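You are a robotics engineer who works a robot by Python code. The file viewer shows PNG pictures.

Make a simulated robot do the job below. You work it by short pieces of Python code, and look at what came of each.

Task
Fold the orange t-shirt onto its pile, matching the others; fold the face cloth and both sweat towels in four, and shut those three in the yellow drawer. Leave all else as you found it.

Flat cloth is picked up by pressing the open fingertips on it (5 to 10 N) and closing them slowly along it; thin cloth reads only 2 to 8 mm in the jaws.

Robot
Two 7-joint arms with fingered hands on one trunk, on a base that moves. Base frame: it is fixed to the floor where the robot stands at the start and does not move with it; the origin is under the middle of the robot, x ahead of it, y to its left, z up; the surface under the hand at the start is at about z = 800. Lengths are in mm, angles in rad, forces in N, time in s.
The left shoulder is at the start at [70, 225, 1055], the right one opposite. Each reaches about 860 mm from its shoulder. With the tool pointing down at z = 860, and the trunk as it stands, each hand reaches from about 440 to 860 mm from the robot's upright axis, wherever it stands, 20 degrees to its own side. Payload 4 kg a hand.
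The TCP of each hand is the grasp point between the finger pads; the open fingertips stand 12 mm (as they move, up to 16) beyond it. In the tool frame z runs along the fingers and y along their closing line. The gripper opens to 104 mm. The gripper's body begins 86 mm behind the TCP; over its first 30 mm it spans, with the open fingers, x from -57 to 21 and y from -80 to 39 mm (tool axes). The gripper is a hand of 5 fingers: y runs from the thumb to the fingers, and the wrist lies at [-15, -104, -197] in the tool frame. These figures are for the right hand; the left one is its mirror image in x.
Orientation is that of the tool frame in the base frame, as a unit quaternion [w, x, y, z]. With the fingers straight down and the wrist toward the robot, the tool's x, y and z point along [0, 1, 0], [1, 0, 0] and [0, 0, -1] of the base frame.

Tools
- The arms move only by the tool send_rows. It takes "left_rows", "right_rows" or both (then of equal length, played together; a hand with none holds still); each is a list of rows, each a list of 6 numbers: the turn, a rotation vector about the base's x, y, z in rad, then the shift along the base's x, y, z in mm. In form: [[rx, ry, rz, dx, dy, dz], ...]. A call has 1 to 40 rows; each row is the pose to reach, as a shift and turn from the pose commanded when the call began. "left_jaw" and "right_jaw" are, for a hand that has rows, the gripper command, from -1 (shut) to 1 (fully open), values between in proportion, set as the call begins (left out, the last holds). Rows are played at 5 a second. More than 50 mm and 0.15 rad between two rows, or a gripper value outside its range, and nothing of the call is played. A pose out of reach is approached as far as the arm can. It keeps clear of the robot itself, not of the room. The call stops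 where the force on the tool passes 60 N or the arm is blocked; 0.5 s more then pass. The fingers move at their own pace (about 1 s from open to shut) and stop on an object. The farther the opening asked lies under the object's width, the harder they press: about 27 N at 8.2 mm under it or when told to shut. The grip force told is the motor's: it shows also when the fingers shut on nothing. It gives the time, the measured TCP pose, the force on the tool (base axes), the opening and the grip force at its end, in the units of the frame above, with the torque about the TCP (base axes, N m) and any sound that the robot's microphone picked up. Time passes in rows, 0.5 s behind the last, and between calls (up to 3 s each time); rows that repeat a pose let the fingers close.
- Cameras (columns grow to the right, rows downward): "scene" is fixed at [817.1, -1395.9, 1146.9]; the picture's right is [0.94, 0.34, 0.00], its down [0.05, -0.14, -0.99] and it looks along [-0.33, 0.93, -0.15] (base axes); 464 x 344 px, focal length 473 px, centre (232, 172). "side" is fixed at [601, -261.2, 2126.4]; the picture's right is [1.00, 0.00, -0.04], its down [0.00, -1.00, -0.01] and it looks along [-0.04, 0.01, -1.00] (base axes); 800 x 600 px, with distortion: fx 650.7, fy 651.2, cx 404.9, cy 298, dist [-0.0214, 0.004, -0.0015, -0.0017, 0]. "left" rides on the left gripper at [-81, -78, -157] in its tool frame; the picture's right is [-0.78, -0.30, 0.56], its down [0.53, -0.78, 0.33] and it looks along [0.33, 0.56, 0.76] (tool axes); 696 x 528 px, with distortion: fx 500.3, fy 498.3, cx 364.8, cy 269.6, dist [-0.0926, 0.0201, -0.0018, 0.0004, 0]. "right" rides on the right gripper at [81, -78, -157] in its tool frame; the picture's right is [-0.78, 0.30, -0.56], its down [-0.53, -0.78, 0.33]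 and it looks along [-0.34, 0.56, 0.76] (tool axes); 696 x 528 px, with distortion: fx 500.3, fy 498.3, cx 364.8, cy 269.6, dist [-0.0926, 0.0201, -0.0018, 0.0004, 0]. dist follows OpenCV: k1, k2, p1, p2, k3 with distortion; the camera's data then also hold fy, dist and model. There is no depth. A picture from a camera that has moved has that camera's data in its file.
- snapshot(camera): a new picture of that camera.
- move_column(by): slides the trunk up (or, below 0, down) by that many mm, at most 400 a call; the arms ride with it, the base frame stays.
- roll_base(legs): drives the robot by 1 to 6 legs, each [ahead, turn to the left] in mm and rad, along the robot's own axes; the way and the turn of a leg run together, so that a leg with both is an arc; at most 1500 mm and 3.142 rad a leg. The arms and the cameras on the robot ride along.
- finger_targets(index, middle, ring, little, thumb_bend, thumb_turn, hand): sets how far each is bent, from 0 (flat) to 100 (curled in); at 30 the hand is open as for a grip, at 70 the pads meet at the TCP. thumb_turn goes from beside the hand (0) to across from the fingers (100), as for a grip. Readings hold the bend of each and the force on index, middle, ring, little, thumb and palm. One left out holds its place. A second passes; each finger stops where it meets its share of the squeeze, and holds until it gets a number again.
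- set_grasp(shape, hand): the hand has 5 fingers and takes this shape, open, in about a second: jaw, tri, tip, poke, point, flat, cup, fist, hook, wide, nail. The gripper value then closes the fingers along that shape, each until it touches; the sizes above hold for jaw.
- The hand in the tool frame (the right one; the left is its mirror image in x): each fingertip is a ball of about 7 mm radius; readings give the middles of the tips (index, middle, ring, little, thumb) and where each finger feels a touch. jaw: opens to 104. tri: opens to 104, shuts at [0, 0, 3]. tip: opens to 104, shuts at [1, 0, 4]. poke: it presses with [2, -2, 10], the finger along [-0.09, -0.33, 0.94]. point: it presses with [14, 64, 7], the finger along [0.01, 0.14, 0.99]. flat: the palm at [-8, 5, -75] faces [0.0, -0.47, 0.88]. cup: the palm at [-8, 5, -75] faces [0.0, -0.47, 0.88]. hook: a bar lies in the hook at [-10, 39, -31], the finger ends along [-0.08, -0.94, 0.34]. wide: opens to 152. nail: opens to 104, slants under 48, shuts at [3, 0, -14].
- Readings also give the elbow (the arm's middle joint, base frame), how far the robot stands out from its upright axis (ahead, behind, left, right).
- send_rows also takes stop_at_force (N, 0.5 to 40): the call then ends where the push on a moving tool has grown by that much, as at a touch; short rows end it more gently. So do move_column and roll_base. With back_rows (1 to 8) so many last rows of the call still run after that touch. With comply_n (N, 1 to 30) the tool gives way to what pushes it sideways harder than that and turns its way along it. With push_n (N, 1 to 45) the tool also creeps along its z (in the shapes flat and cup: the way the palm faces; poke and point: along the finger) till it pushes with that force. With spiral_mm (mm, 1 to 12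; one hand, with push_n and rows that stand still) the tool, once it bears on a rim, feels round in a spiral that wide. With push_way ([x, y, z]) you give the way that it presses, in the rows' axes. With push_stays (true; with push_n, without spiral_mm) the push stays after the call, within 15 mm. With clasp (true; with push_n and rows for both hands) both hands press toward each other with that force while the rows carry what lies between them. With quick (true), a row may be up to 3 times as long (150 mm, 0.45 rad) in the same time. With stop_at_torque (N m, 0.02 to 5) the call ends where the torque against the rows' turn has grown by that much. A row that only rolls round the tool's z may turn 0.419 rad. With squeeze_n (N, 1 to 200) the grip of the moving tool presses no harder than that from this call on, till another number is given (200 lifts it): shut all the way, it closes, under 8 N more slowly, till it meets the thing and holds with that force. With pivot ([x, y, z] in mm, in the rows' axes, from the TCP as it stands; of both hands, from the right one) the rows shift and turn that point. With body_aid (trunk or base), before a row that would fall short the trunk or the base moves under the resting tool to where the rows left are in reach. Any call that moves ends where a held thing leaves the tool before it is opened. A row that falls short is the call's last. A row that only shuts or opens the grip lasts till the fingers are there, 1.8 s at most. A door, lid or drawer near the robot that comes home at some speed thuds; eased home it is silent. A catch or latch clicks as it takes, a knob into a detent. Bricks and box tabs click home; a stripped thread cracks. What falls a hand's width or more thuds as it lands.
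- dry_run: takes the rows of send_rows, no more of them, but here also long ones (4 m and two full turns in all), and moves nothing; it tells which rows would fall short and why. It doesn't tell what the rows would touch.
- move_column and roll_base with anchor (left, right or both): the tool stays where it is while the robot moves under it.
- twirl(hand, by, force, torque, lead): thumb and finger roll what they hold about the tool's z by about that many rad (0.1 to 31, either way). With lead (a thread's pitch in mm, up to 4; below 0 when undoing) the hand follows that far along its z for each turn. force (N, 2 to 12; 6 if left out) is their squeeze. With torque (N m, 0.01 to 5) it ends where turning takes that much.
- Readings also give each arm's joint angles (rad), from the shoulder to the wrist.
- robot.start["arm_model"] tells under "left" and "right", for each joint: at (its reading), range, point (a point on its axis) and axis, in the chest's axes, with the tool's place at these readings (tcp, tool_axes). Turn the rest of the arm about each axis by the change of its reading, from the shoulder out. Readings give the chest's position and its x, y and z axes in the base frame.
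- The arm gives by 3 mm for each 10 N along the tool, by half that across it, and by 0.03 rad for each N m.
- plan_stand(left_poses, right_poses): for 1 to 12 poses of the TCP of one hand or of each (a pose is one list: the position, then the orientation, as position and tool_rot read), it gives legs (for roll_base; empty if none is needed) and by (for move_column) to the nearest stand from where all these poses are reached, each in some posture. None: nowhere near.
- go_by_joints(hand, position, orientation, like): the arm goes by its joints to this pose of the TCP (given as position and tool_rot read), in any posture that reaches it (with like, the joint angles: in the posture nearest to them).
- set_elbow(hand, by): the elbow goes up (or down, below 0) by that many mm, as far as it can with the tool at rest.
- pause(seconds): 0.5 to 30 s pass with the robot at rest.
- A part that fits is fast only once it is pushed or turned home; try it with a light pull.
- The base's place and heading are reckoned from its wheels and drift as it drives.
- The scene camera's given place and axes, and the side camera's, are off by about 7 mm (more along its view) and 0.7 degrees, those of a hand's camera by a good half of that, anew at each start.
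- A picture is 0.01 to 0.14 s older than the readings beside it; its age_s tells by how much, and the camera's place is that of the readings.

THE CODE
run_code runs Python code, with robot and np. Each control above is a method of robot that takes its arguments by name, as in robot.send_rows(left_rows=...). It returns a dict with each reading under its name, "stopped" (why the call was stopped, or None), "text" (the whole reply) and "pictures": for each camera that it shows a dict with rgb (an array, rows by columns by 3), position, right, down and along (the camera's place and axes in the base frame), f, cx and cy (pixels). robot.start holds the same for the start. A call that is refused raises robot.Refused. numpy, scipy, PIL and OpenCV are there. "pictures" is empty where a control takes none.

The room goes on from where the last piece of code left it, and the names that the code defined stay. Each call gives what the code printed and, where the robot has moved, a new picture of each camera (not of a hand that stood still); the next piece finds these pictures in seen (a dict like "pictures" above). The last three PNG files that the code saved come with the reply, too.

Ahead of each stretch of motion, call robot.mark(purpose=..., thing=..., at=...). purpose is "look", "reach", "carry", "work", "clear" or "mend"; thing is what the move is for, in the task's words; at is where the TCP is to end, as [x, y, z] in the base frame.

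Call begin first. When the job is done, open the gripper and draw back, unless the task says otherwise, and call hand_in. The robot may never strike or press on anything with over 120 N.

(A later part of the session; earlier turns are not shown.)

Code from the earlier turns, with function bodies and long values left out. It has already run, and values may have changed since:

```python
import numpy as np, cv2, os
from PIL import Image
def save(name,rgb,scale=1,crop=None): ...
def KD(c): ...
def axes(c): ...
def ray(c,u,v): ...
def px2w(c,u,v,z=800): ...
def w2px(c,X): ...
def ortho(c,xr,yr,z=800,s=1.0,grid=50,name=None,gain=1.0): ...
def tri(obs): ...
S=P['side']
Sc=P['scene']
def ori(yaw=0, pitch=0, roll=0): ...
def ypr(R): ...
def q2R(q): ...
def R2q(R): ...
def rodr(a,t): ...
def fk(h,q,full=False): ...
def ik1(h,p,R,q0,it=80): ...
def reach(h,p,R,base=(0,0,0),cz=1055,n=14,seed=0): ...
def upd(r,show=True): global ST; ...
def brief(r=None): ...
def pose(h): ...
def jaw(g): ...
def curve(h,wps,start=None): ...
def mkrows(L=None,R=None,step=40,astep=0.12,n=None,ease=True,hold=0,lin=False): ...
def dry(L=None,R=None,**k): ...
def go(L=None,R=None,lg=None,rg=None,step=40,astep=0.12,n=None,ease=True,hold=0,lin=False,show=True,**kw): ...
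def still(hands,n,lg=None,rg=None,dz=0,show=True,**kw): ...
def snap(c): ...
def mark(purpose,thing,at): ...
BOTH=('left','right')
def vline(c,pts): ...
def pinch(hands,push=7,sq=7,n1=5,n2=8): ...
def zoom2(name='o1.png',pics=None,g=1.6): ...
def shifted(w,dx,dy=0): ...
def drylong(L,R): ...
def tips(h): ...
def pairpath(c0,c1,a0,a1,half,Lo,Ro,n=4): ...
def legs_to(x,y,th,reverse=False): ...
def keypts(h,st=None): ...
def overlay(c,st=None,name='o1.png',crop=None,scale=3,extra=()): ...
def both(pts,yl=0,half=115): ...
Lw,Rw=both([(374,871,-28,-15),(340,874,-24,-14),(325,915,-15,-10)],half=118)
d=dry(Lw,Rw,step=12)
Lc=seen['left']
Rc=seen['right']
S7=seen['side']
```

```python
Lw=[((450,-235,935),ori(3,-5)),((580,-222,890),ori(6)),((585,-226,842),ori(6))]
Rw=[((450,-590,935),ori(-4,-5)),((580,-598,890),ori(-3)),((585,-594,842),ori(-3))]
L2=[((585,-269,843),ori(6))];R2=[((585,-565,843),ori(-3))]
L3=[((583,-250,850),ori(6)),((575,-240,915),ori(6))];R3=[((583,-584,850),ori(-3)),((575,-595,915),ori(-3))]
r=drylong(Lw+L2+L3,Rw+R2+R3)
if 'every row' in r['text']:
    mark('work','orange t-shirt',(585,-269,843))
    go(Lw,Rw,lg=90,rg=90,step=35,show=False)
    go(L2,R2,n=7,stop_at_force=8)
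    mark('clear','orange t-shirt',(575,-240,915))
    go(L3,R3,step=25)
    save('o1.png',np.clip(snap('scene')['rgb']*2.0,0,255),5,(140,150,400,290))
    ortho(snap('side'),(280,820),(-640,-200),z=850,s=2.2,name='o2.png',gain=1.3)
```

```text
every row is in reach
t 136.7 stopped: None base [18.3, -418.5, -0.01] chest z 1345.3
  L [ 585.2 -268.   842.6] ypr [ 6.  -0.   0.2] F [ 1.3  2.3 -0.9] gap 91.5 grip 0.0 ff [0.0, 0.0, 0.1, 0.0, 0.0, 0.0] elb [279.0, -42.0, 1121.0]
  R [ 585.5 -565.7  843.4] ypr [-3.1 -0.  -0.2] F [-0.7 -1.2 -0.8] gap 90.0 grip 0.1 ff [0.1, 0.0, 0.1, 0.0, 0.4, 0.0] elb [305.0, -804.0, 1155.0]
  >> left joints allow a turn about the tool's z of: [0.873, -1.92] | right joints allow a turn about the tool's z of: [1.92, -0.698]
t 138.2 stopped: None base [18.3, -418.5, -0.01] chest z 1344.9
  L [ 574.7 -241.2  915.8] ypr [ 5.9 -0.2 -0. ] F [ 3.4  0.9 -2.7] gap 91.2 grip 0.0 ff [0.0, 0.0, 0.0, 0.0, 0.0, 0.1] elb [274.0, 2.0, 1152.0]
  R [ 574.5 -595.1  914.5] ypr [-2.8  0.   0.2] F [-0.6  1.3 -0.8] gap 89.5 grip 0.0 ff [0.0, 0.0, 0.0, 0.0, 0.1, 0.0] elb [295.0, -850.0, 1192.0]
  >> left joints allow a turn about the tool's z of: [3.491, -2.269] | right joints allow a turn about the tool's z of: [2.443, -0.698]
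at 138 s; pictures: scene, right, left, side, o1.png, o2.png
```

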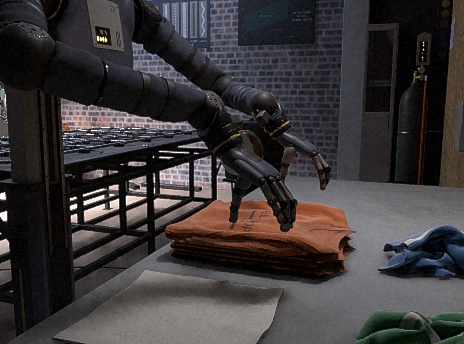

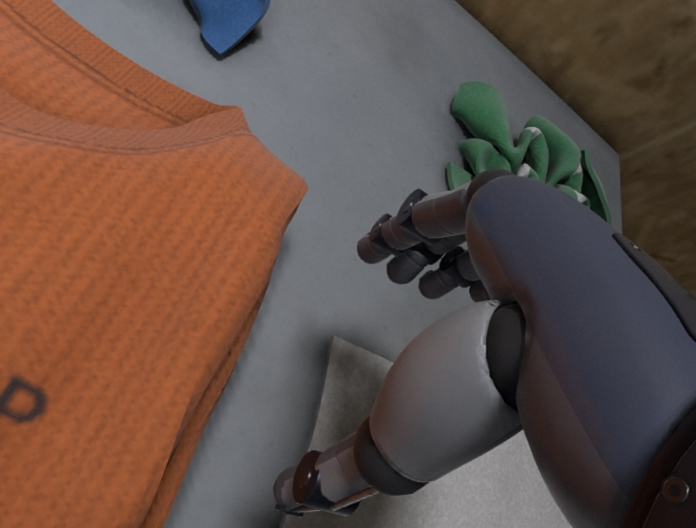

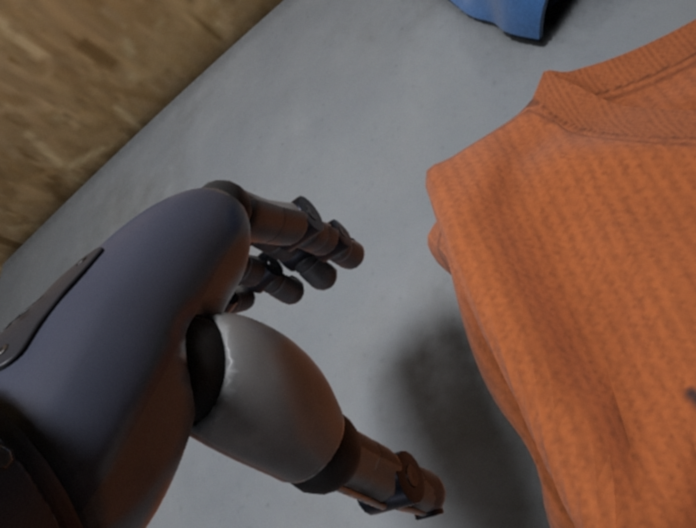

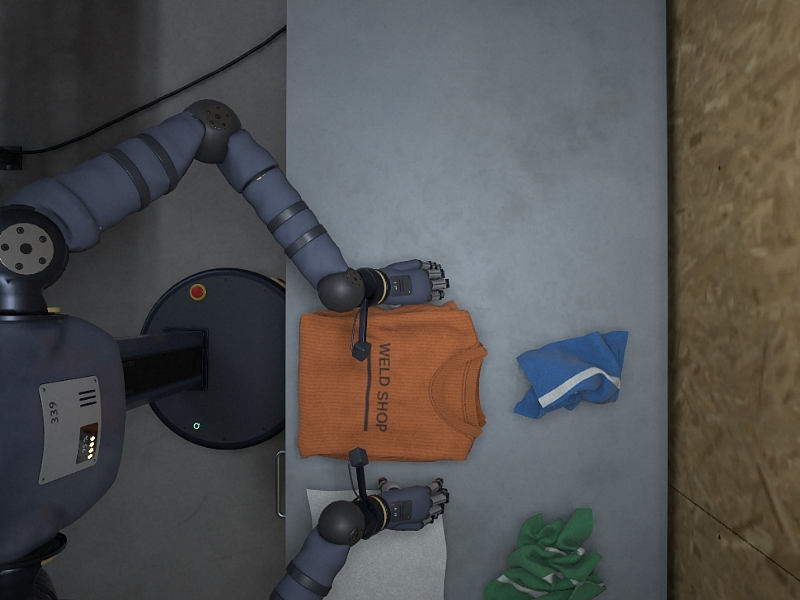

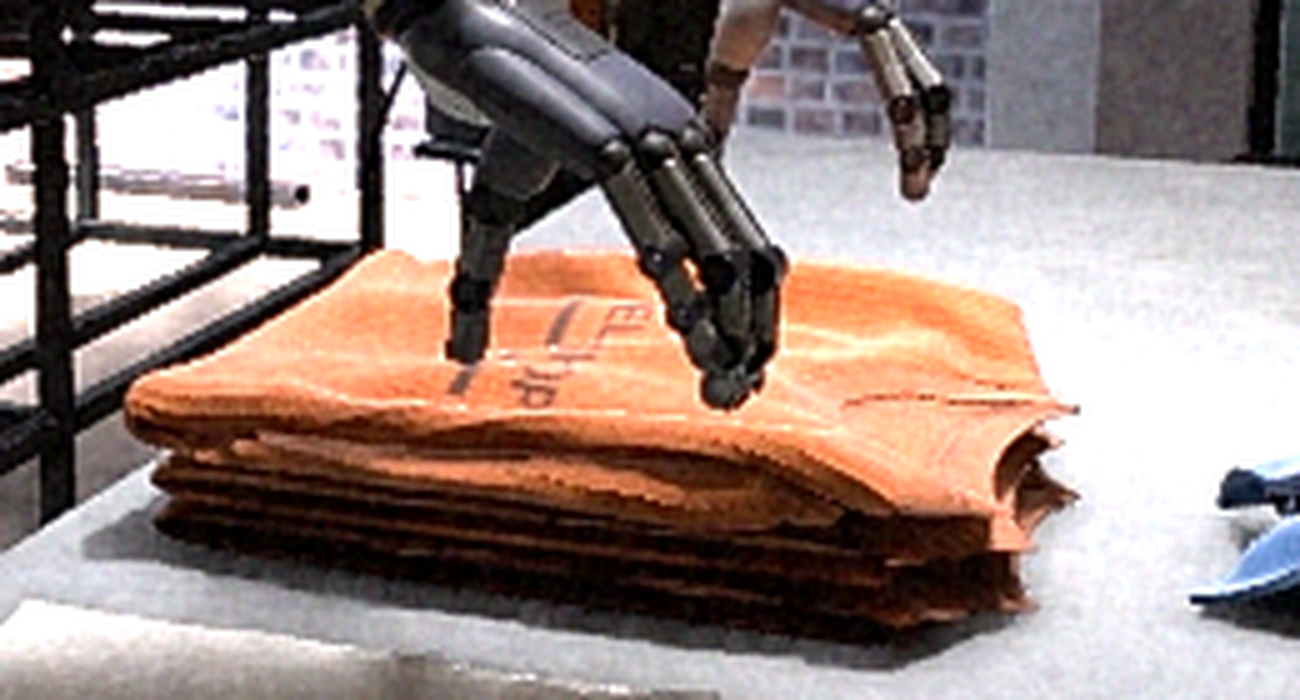

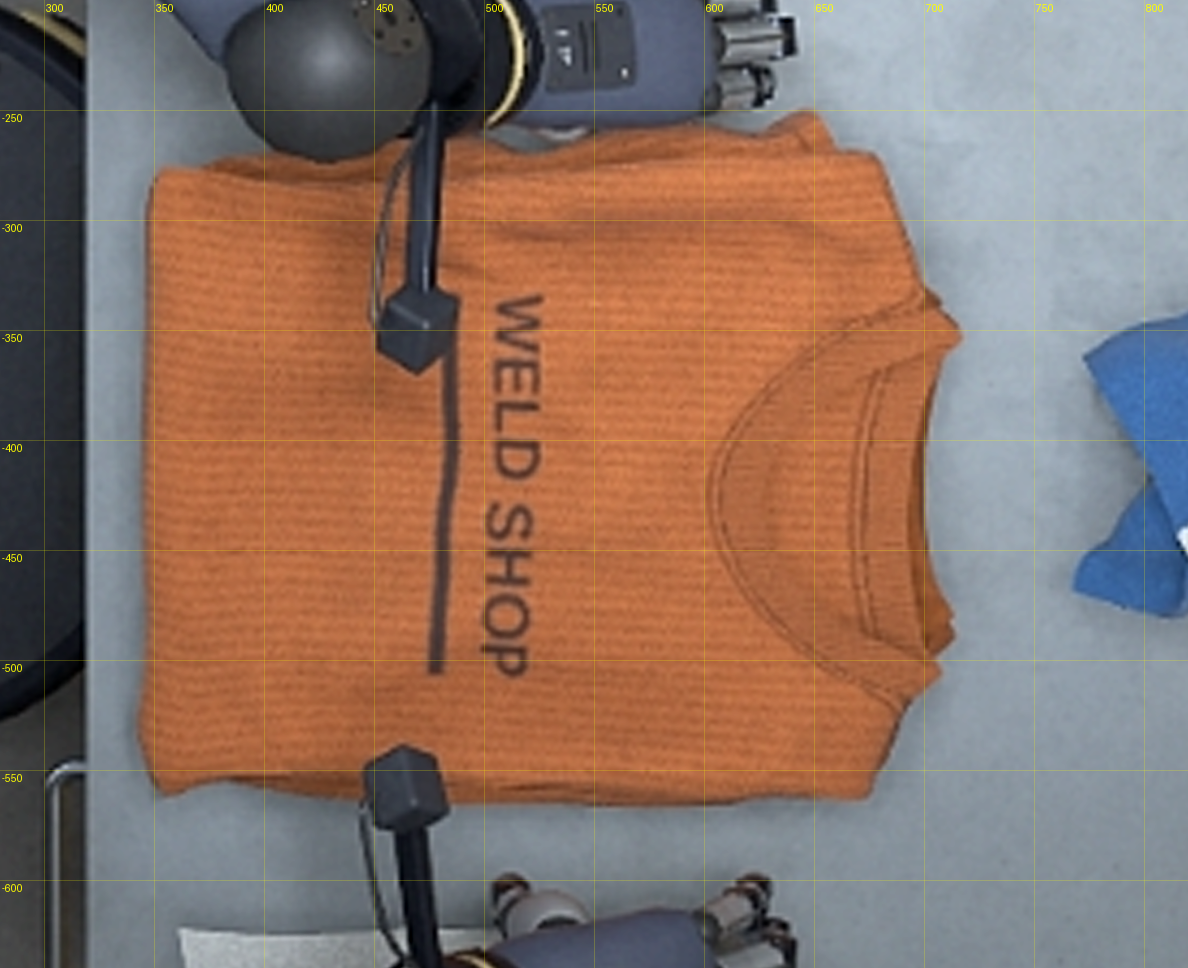

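```python
import glob,json
fs=sorted(glob.glob('pics/*'));print(len(fs),fs[:8],fs[-8:])
im=Image.open(fs[-1]);print(im.info)
for b in ((100,-490,-40),(90,-520,-35),(60,-600,-25)):
  for cz in (1230,1300):
    f=lambda h,p,R_:(lambda z: z and z[0])(reach(h,p,R_,b,cz,n=10))
    print(b,cz,'1st',f('left',(615,-655,813),ori(0)),f('right',(615,-895,813),ori(0)),f('left',(375,-657,825),ori(0,-20)),f('right',(385,-900,825),ori(0,-20)),f('left',(335,-657,830),ori(0,-5)),
      '2nd',f('left',(480,-905,815),ori(-125)),f('right',(375,-905,815),ori(-55)),f('left',(480,-660,830),ori(-120,-20)),f('right',(375,-660,830),ori(-55,-20)))
```

```text
318 ['pics/000_left.json', 'pics/000_left.png', 'pics/000_right.json', 'pics/000_right.png', 'pics/000_scene.json', 'pics/000_scene.png', 'pics/000_side.json', 'pics/000_side.png'] ['pics/122_left.json', 'pics/122_left.png', 'pics/122_right.json', 'pics/122_right.png', 'pics/122_scene.json', 'pics/122_scene.png', 'pics/122_side.json', 'pics/122_side.png']
{}
(100, -490, -40) 1230 1st 0.36 0.57 0.21 0.56 0.13 2nd 0.57 0.51 0.62 0.38
(100, -490, -40) 1300 1st 0.55 0.47 0.36 0.76 0.26 2nd 0.47 0.69 0.82 0.39
(90, -520, -35) 1230 1st 0.38 0.66 0.24 0.47 0.19 2nd 0.53 0.43 0.66 0.33
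(90, -520, -35) 1300 1st 0.59 0.58 0.43 0.67 0.32 2nd 0.44 0.65 0.86 0.36
(60, -600, -25) 1230 1st 0.51 0.75 0.34 0.32 0.23 2nd 0.53 0.35 0.79 0.17
(60, -600, -25) 1300 1st 0.69 0.69 0.56 0.54 0.42 2nd 0.44 0.53 0.93 0.21
at 138 s; pictures: none, as the robot has not moved
```

```python
def load(n,c):
    j=json.load(open(f'pics/{n:03d}_{c}.json')); d={k:(np.array(v) if isinstance(v,list) else v) for k,v in j.items()}
    d['rgb']=np.array(Image.open(f'pics/{n:03d}_{c}.png').convert('RGB')); return d
for f in sorted(glob.glob('pics/*_right.json')):
    j=json.load(open(f)); p=np.array(j['position'])
    if p[2]>1200 and p[1]>-100: print(f,p,np.array(j['along']))
```

```text
pics/093_right.json [ 587.6   46.2 1241.7] [ 0.1 -0.8 -0.6]
at 138 s; pictures: none, as the robot has not moved
```

```python
Ra=load(93,'right');La=load(93,'left')
print('bench corner',tri([(Ra,492,69),(La,305,45)]))
save('o1.png',np.hstack([np.clip(La['rgb'][0:260,250:696]*2.5,0,255),np.clip(Ra['rgb'][0:260,300:696]*2.5,0,255)]),2)
ortho(La,(300,1100),(-1050,-550),z=801,s=1.8,name='o2.png',gain=1.5)
print(px2w(La,549,87,802),px2w(La,490,36,802))
for u,v in ((52.5,338),(146,270),(283,287.5)): print(px2w(Sc,u,v,800))
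```

```text
bench corner (array([ 1109.3, -1829.7,   778.8]), [array([-0.1,  0.1]), array([-0.1, -0.1])])
[ 634.  -643.5  802. ] [ 645.7 -900.4  802. ]
[ 350.1 -874.4  800. ]
[ 337.9 -582.2  800. ]
[ 624.1 -576.3  800. ]
at 138 s; pictures: o1.png, o2.png
```

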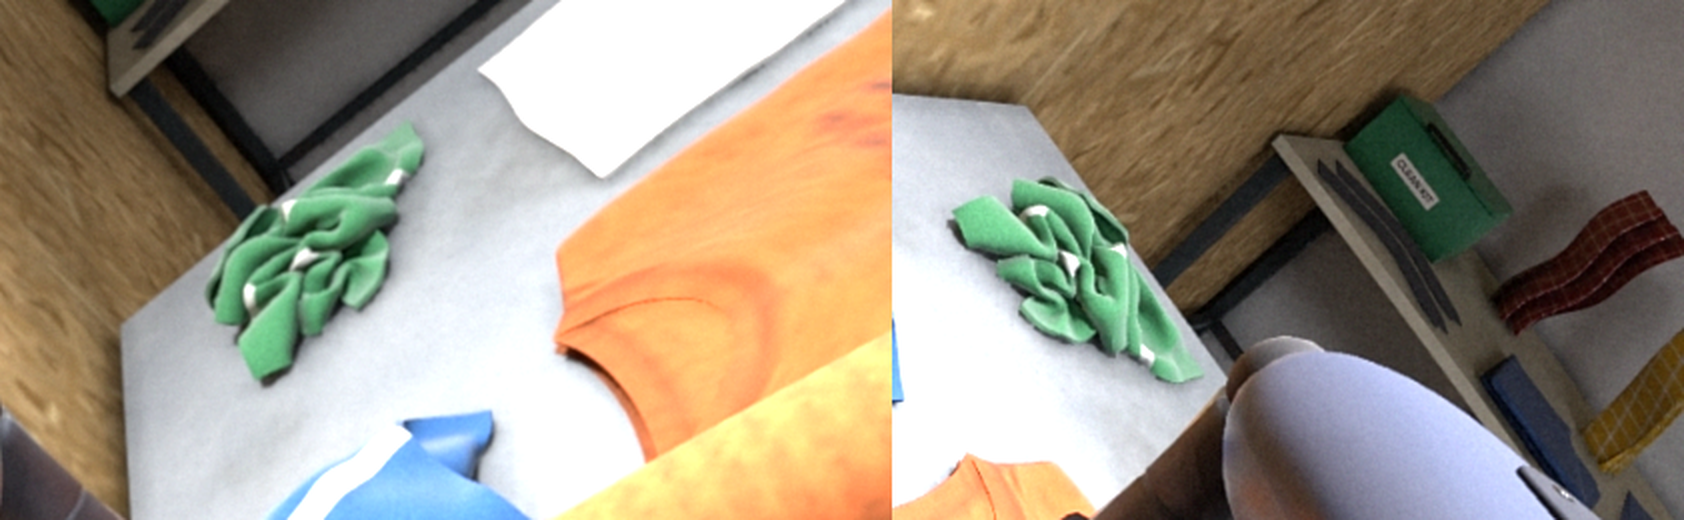

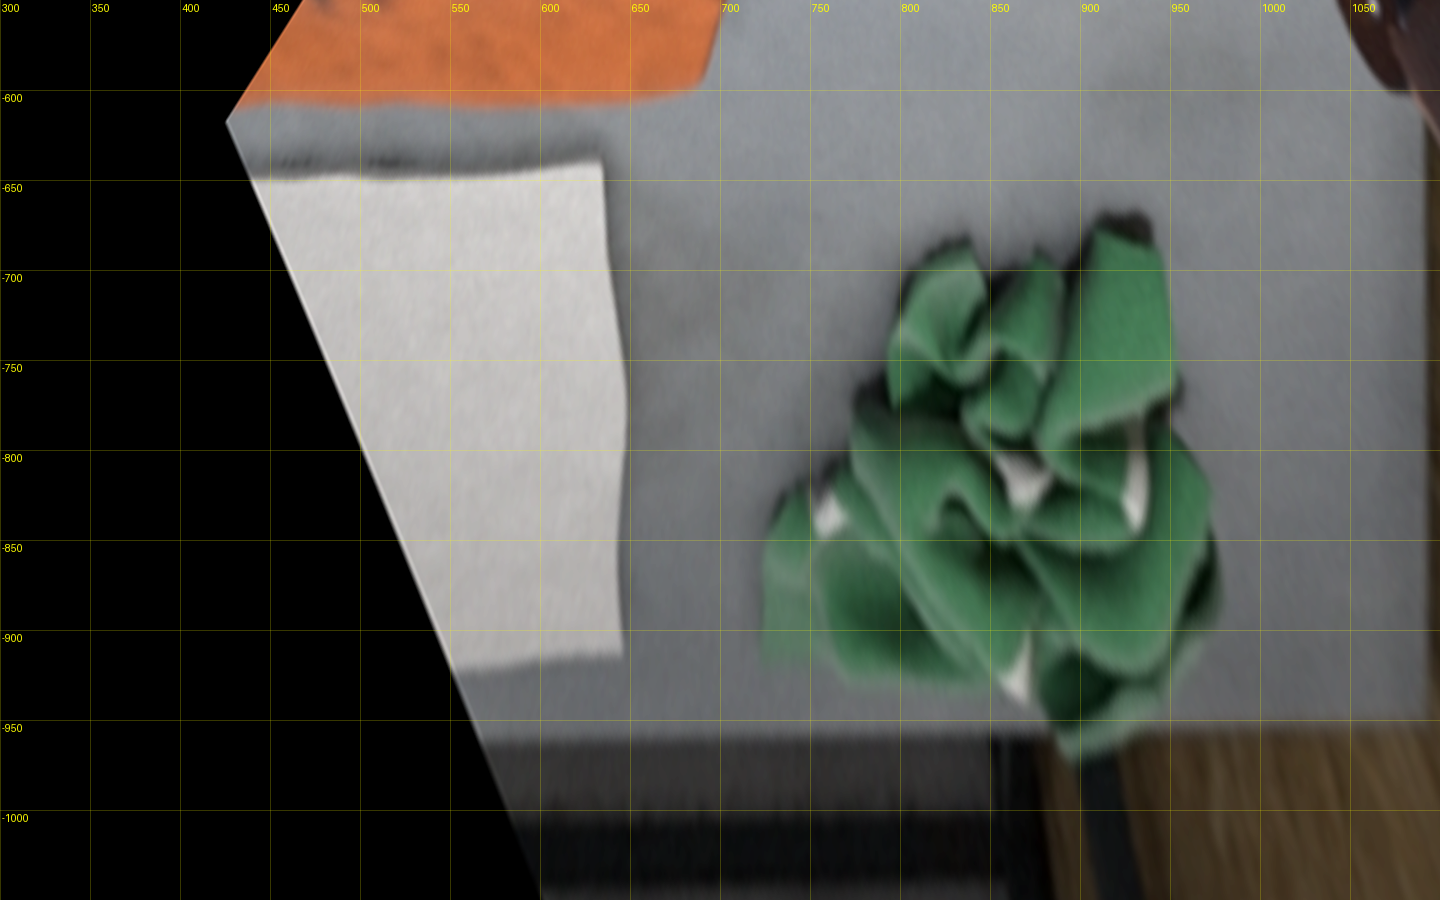

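```python
mark('reach','face cloth',(615,-655,813))
r=upd(robot.roll_base(legs=[[0,-0.65],[112,0]]),False)
r=upd(robot.move_column(by=-45),False)
Lw=[((612,-660,850),ori(3))];Rw=[((500,-945,865),ori(-20)),((618,-890,850),ori(-5))]
d=dry(Lw,Rw)
if 'every row' in d['text']:
    r=go(Lw,Rw,lg=30,rg=30)
    ortho(snap('left'),(520,760),(-760,-580),z=802,s=4,name='o1.png',gain=1.5,grid=20)
    ortho(snap('right'),(520,760),(-980,-780),z=802,s=4,name='o2.png',gain=1.5,grid=20)
```

```text
dry 9 rows: every row is in reach
left fingertips at the last pose, as now bent (base frame): [[664.0, -663.0, 845.0], [663.0, -646.0, 845.0], [663.0, -629.0, 849.0], [662.0, -614.0, 865.0], [559.0, -663.0, 846.0]]
right fingertips at the last pose, as now bent (base frame): [[670.0, -889.0, 846.0], [669.0, -906.0, 846.0], [668.0, -923.0, 849.0], [666.0, -938.0, 867.0], [565.0, -886.0, 847.0]]
t 145.2 stopped: None base [108.0, -486.6, -0.66] chest z 1300.0
  L [ 611.6 -660.3  849.5] ypr [3.1 0.3 0.3] F [ 1.6 -0.1 -0.7] gap 30.8 grip 0.0 ff [0.0, 0.0, 0.0, 0.1, 0.1, 0.1] elb [528.0, -342.0, 1060.0]
  R [ 617.7 -890.3  849.7] ypr [-4.9 -0.1 -0.2] F [-0.9  2.2  1. ] gap 30.0 grip 0.1 ff [0.0, 0.1, 0.0, 0.0, 0.0, 0.0] elb [222.0, -929.0, 1152.0]
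  >> left joints allow a turn about the tool's z of: [1.571, -1.396] | right joints allow a turn about the tool's z of: [1.396, -0.175]
at 145 s; pictures: scene, right, left, side, o1.png, o2.png
```

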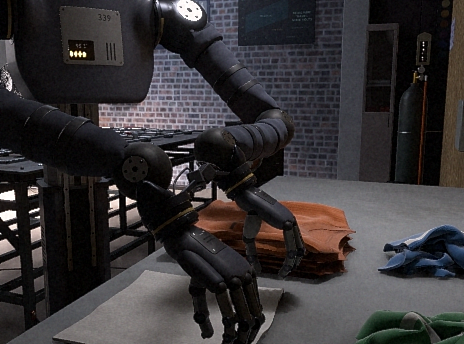

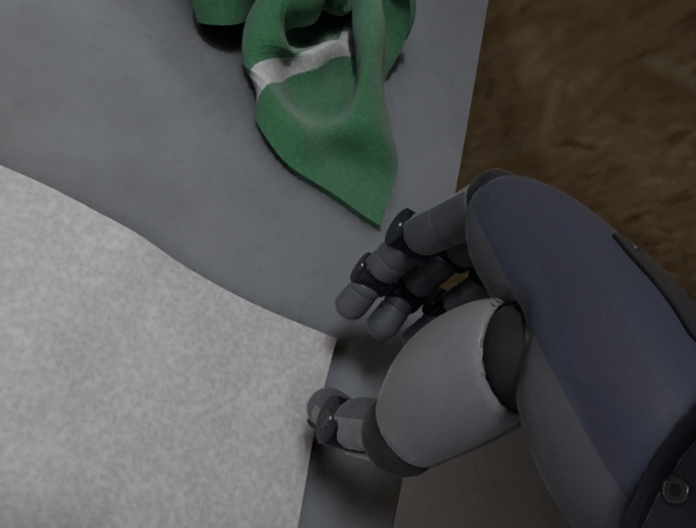

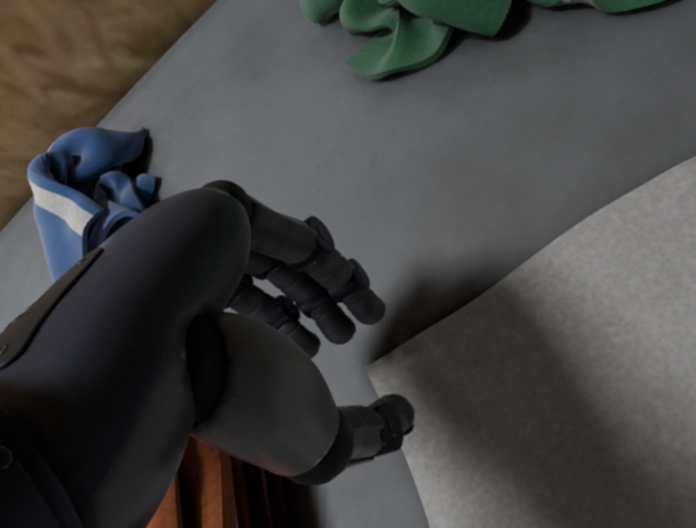

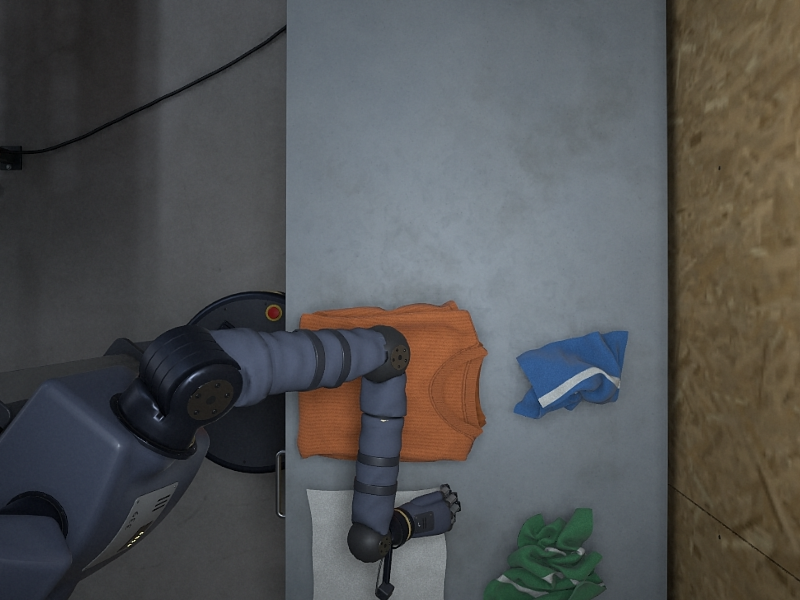

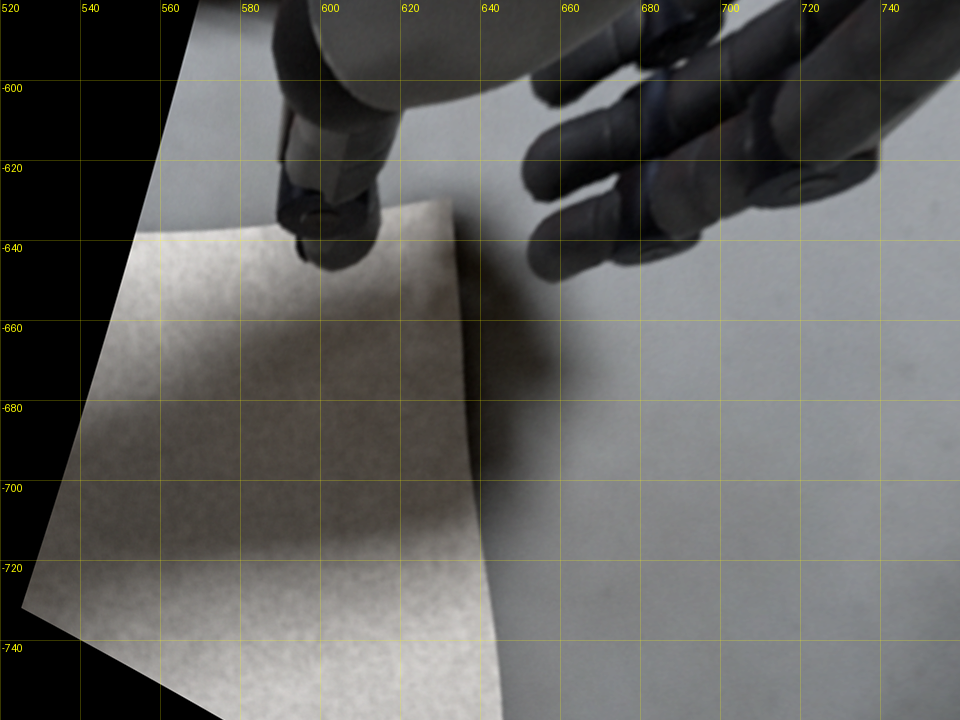

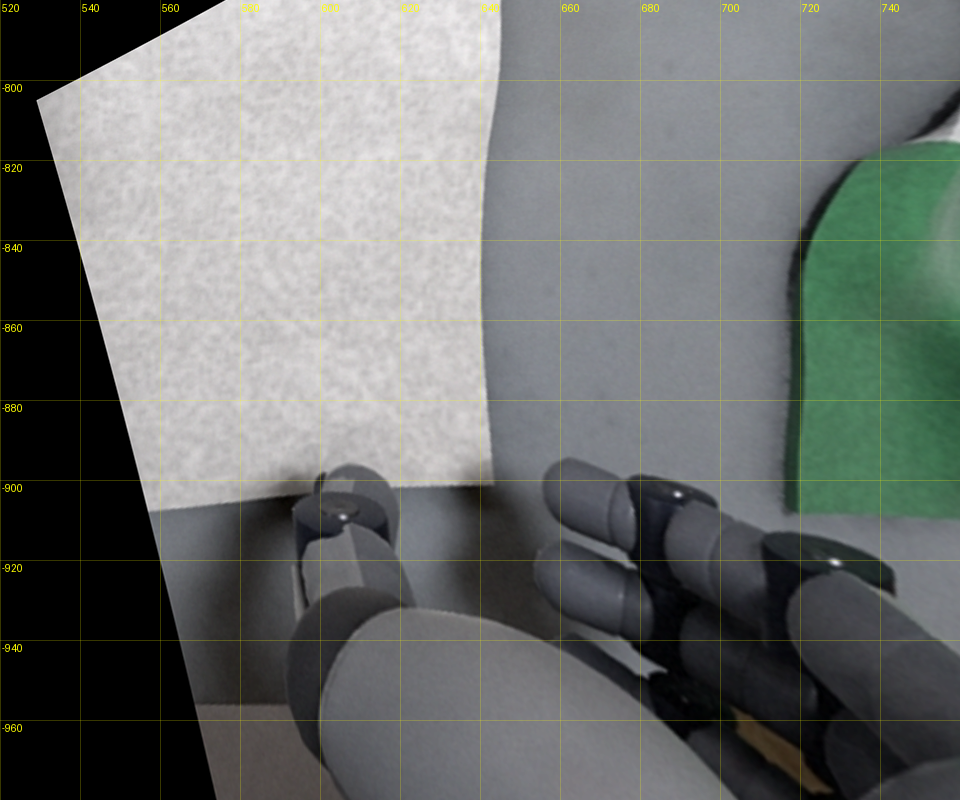

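```python
go([((617,-654,819),ori(2))],[((624,-877,819),ori(-2))],step=20,show=False)
r=pinch(BOTH,n1=5,n2=8)
print(tips('left'));print(tips('right'))
zoom2('o1.png',{h:snap(h) for h in BOTH})
s_=snap('side');print(px2w(s_,306.5,489,802))
save('o2.png',s_['rgb'],4,(280,460,480,600))
```

```text
t 150.1 stopped: None base [108.1, -486.6, -0.66] chest z 1300.1
  L [ 617.  -654.3  812.9] ypr [ 1.9 -0.5 -0.5] F [ 1.2 -0.8  4.9] gap 1.5 grip 7.1 ff [0.0, 0.1, 0.0, 0.0, 0.1, 0.0] elb [519.0, -334.0, 1053.0]
  R [ 624.6 -876.   816.2] ypr [-2.1  0.   0.3] F [-1.2  2.6  9.1] gap 0.0 grip 7.2 ff [0.0, 0.0, 0.0, 0.1, 0.1, 0.0] elb [236.0, -902.0, 1136.0]
  >> left joints allow a turn about the tool's z of: [1.571, -1.047] | right joints allow a turn about the tool's z of: [1.222, 0.0]
[[ 619.2 -660.6  808.7]
 [ 616.5 -645.2  809.4]
 [ 615.5 -626.6  812.2]
 [ 616.6 -611.6  825. ]
 [ 602.1 -655.6  810.7]]
[[ 626.5 -870.8  812.2]
 [ 628.4 -886.8  810.2]
 [ 623.1 -903.9  814.1]
 [ 625.  -919.   827.9]
 [ 610.1 -876.2  813.9]]
[ 353.2 -636.3  802. ]
at 150 s; pictures: scene, right, left, side, o1.png, o2.png
```

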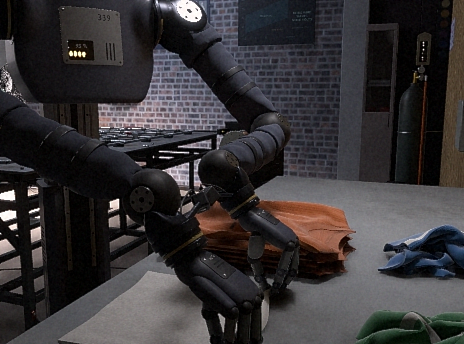

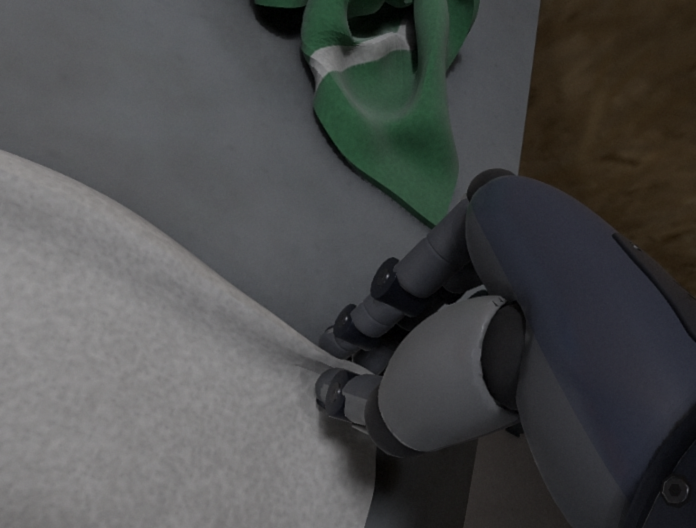

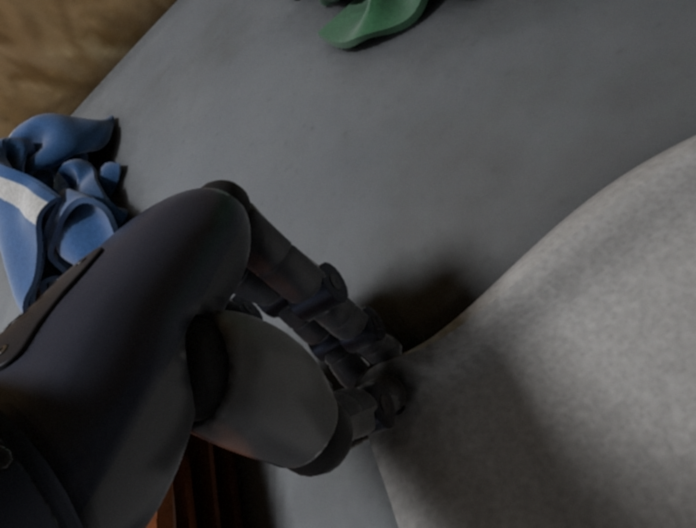

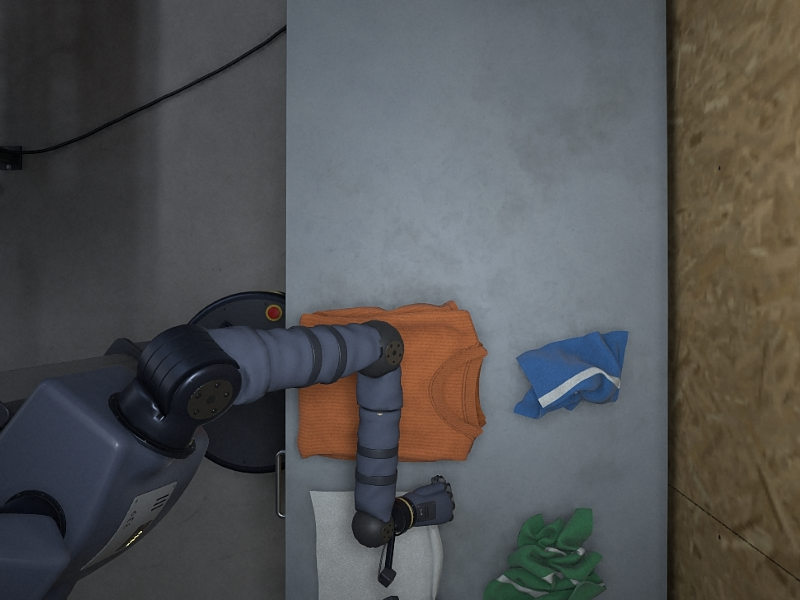

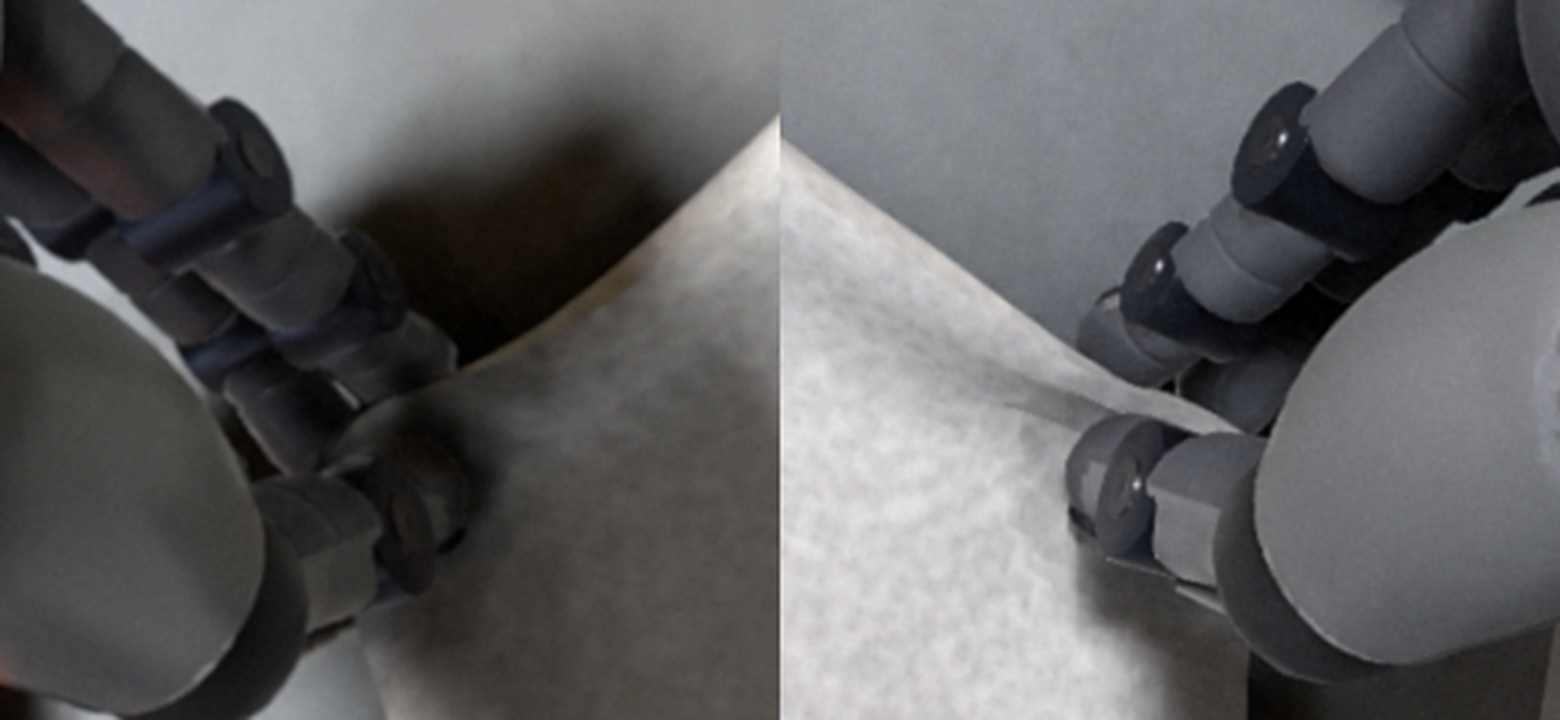

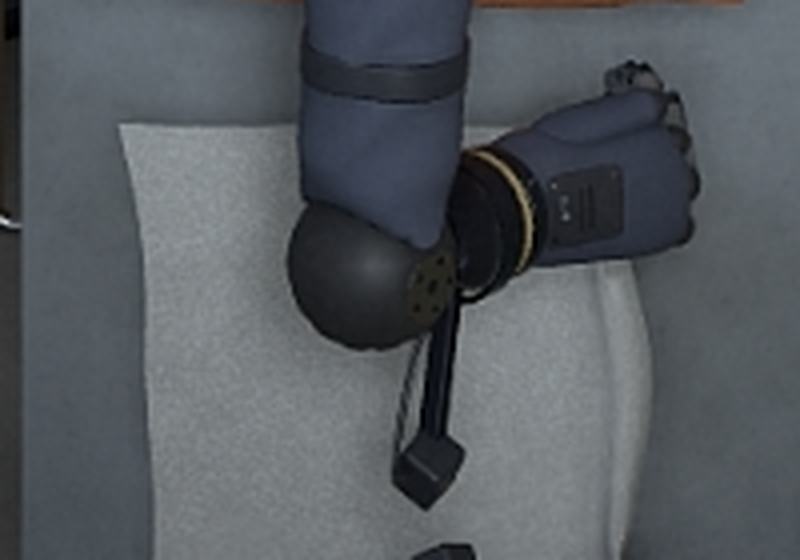

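```python
def arc(p0,p1,h,o0,o1,n=6,flat=1.0):
    p0=np.array(p0,float);p1=np.array(p1,float);out=[]
    for i in range(1,n+1):
        t=i/n; s=0.5*t+0.5*(1-np.cos(np.pi*t))/2
        p=p0*(1-s)+p1*s; p[2]+=h*np.sin(np.pi*t)
        out.append((p,ori(*(np.array(o0,float)*(1-t)+np.array(o1,float)*t))))
    return out
mark('work','face cloth',(408,-657,826))
Lw=arc(pose('left')[0],(408,-657,826),78,(2,0),(-2,-25));Rw=arc(pose('right')[0],(406,-879,826),82,(-2,0),(2,-25))
d=dry(Lw,Rw,step=18)
if 'every row' in d['text']:
    r=go(Lw,Rw,step=18)
    ortho(snap('left'),(330,570),(-800,-600),z=806,s=4,name='o1.png',gain=1.5,grid=20)
    ortho(snap('right'),(330,570),(-940,-740),z=806,s=4,name='o2.png',gain=1.5,grid=20)
```

```text
dry 20 rows: every row is in reach
left fingertips at the last pose, as now bent (base frame): [[412.0, -662.0, 818.0], [410.0, -646.0, 817.0], [409.0, -628.0, 821.0], [407.0, -613.0, 832.0], [396.0, -656.0, 812.0]]
right fingertips at the last pose, as now bent (base frame): [[409.0, -874.0, 819.0], [412.0, -891.0, 819.0], [407.0, -908.0, 821.0], [404.0, -923.0, 833.0], [394.0, -881.0, 813.0]]
t 154.5 stopped: None base [108.1, -486.6, -0.658] chest z 1300.2
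  L [ 408.5 -656.1  821.6] ypr [ -1.9 -24.7   0.2] F [ 1.2 -4.3 -0.9] gap 0.0 grip 6.7 ff [0.1, 0.0, 0.0, 0.0, 0.1, 0.1] elb [326.0, -340.0, 971.0]
  R [ 406.4 -879.8  823. ] ypr [  2.2 -25.2   0. ] F [3.3 3.6 3.4] gap 0.0 grip 7.6 ff [0.0, 0.0, 0.1, 0.0, 0.1, 0.1] elb [-53.0, -944.0, 1081.0]
  >> left joints allow a turn about the tool's z of: [5.411, -0.698] | right joints allow a turn about the tool's z of: [1.92, -4.887]
at 155 s; pictures: scene, right, left, side, o1.png, o2.png
```

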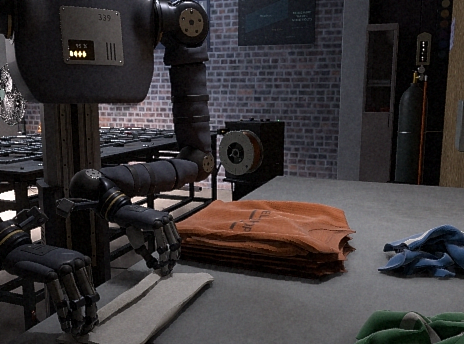

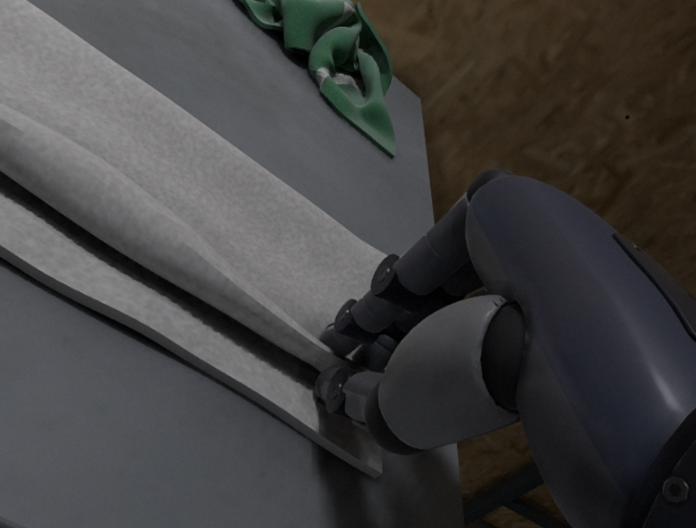

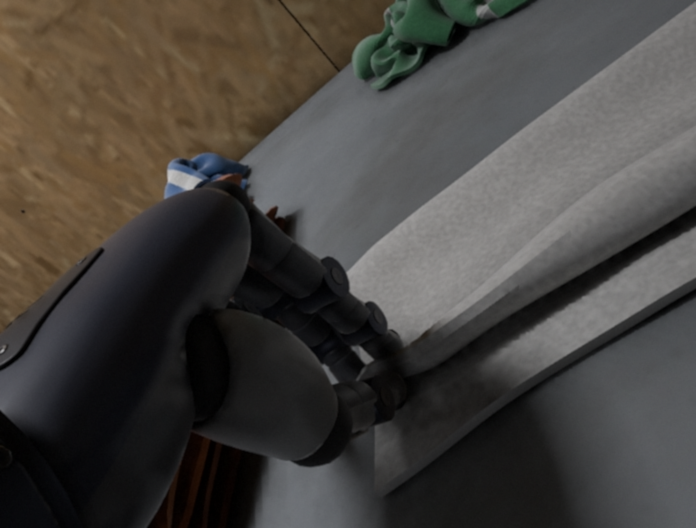

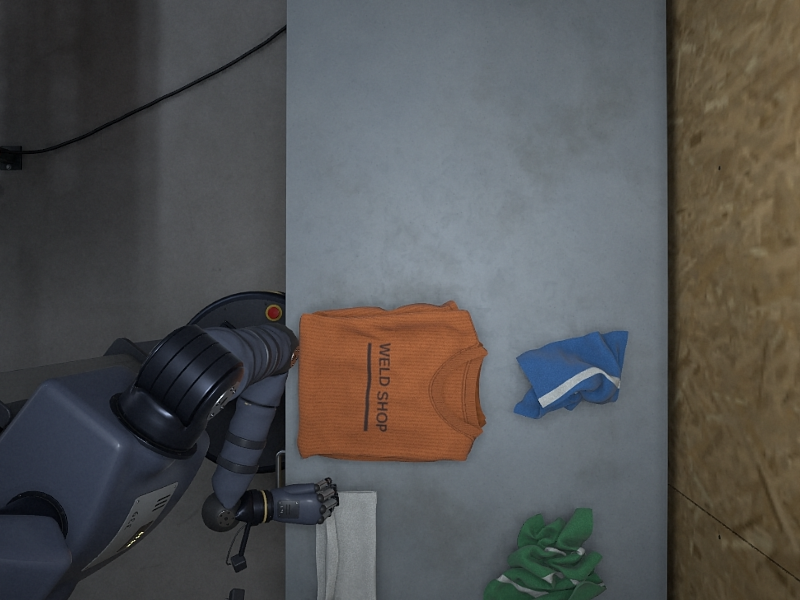

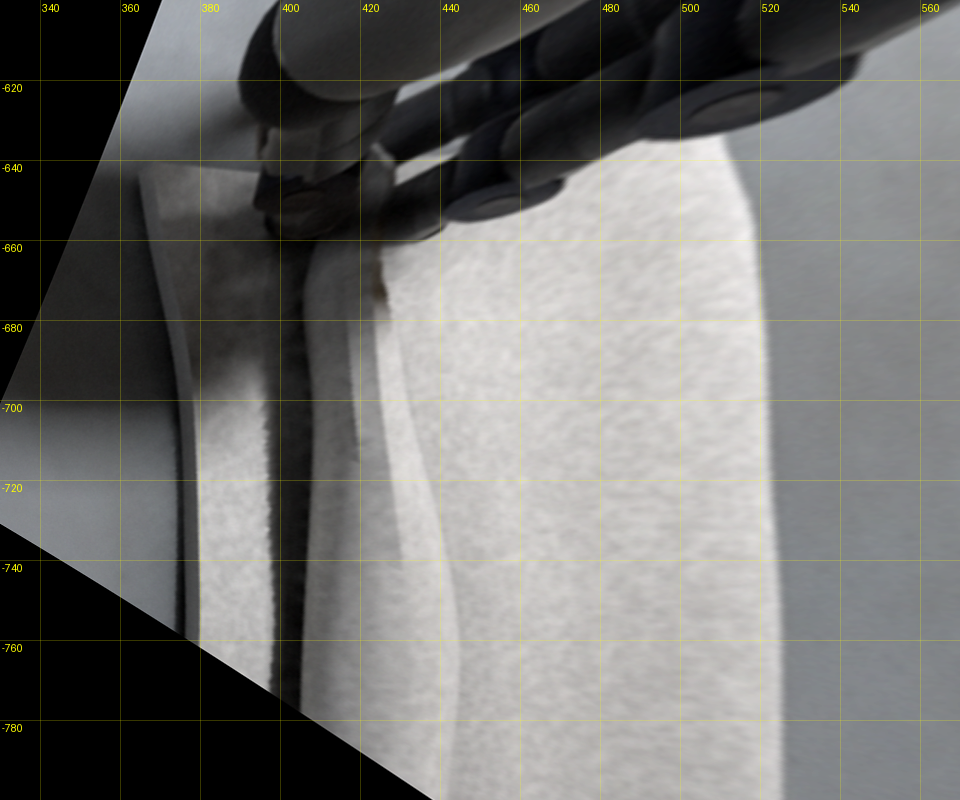

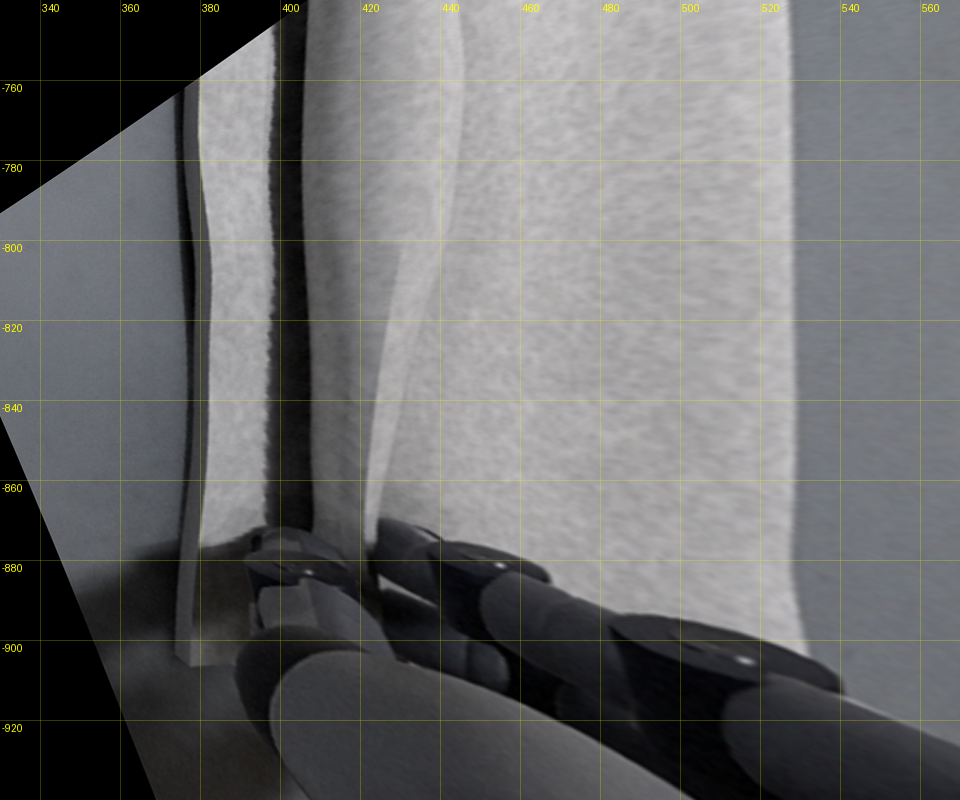

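```python
mark('clear','face cloth',(355,-680,880))
Lw=[((404,-657,829),ori(-2,-14)),((375,-657,826),ori(-5,-3)),((345,-657,827),ori(-10,0)),((350,-675,880),ori(-30,0))]
Rw=[((402,-879,830),ori(2,-14)),((375,-879,827),ori(0,-3)),((345,-879,828),ori(-5,0)),((350,-895,880),ori(-20,0))]
d=dry(Lw,Rw,step=14)
if 'every row' in d['text']:
    r=go(Lw,Rw,lg=30,rg=30,step=14)
    ortho(snap('left'),(330,570),(-940,-600),z=808,s=3.5,name='o1.png',gain=1.5,grid=20)
    ortho(snap('right'),(330,570),(-940,-700),z=808,s=3.5,name='o2.png',gain=1.5,grid=20)
```

```text
dry 13 rows: every row is in reach
left fingertips at the last pose, as now bent (base frame): [[349.0, -682.0, 875.0], [355.0, -665.0, 875.0], [364.0, -651.0, 879.0], [373.0, -639.0, 891.0], [338.0, -669.0, 876.0]]
right fingertips at the last pose, as now bent (base frame): [[354.0, -891.0, 875.0], [349.0, -907.0, 873.0], [340.0, -922.0, 878.0], [337.0, -936.0, 891.0], [337.0, -891.0, 876.0]]
t 157.6 stopped: None base [108.0, -486.6, -0.658] chest z 1299.5
  L [ 350.1 -674.5  879.5] ypr [-30.4  -0.1   0.4] F [ 2.6 -0.5  0. ] gap 32.5 grip 0.0 ff [0.1, 0.0, 0.0, 0.0, 0.0, 0.0] elb [357.0, -330.0, 975.0]
  R [ 349.1 -895.1  878.8] ypr [-20.    0.3  -0.1] F [-1.   1.8  0.3] gap 26.0 grip 0.1 ff [0.0, 0.1, 0.0, 0.1, 0.0, 0.1] elb [-27.0, -1000.0, 1152.0]
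  >> left joints allow a turn about the tool's z of: [5.411, -0.698] | right joints allow a turn about the tool's z of: [1.92, -3.84]
at 158 s; pictures: scene, right, left, side, o1.png, o2.png
```

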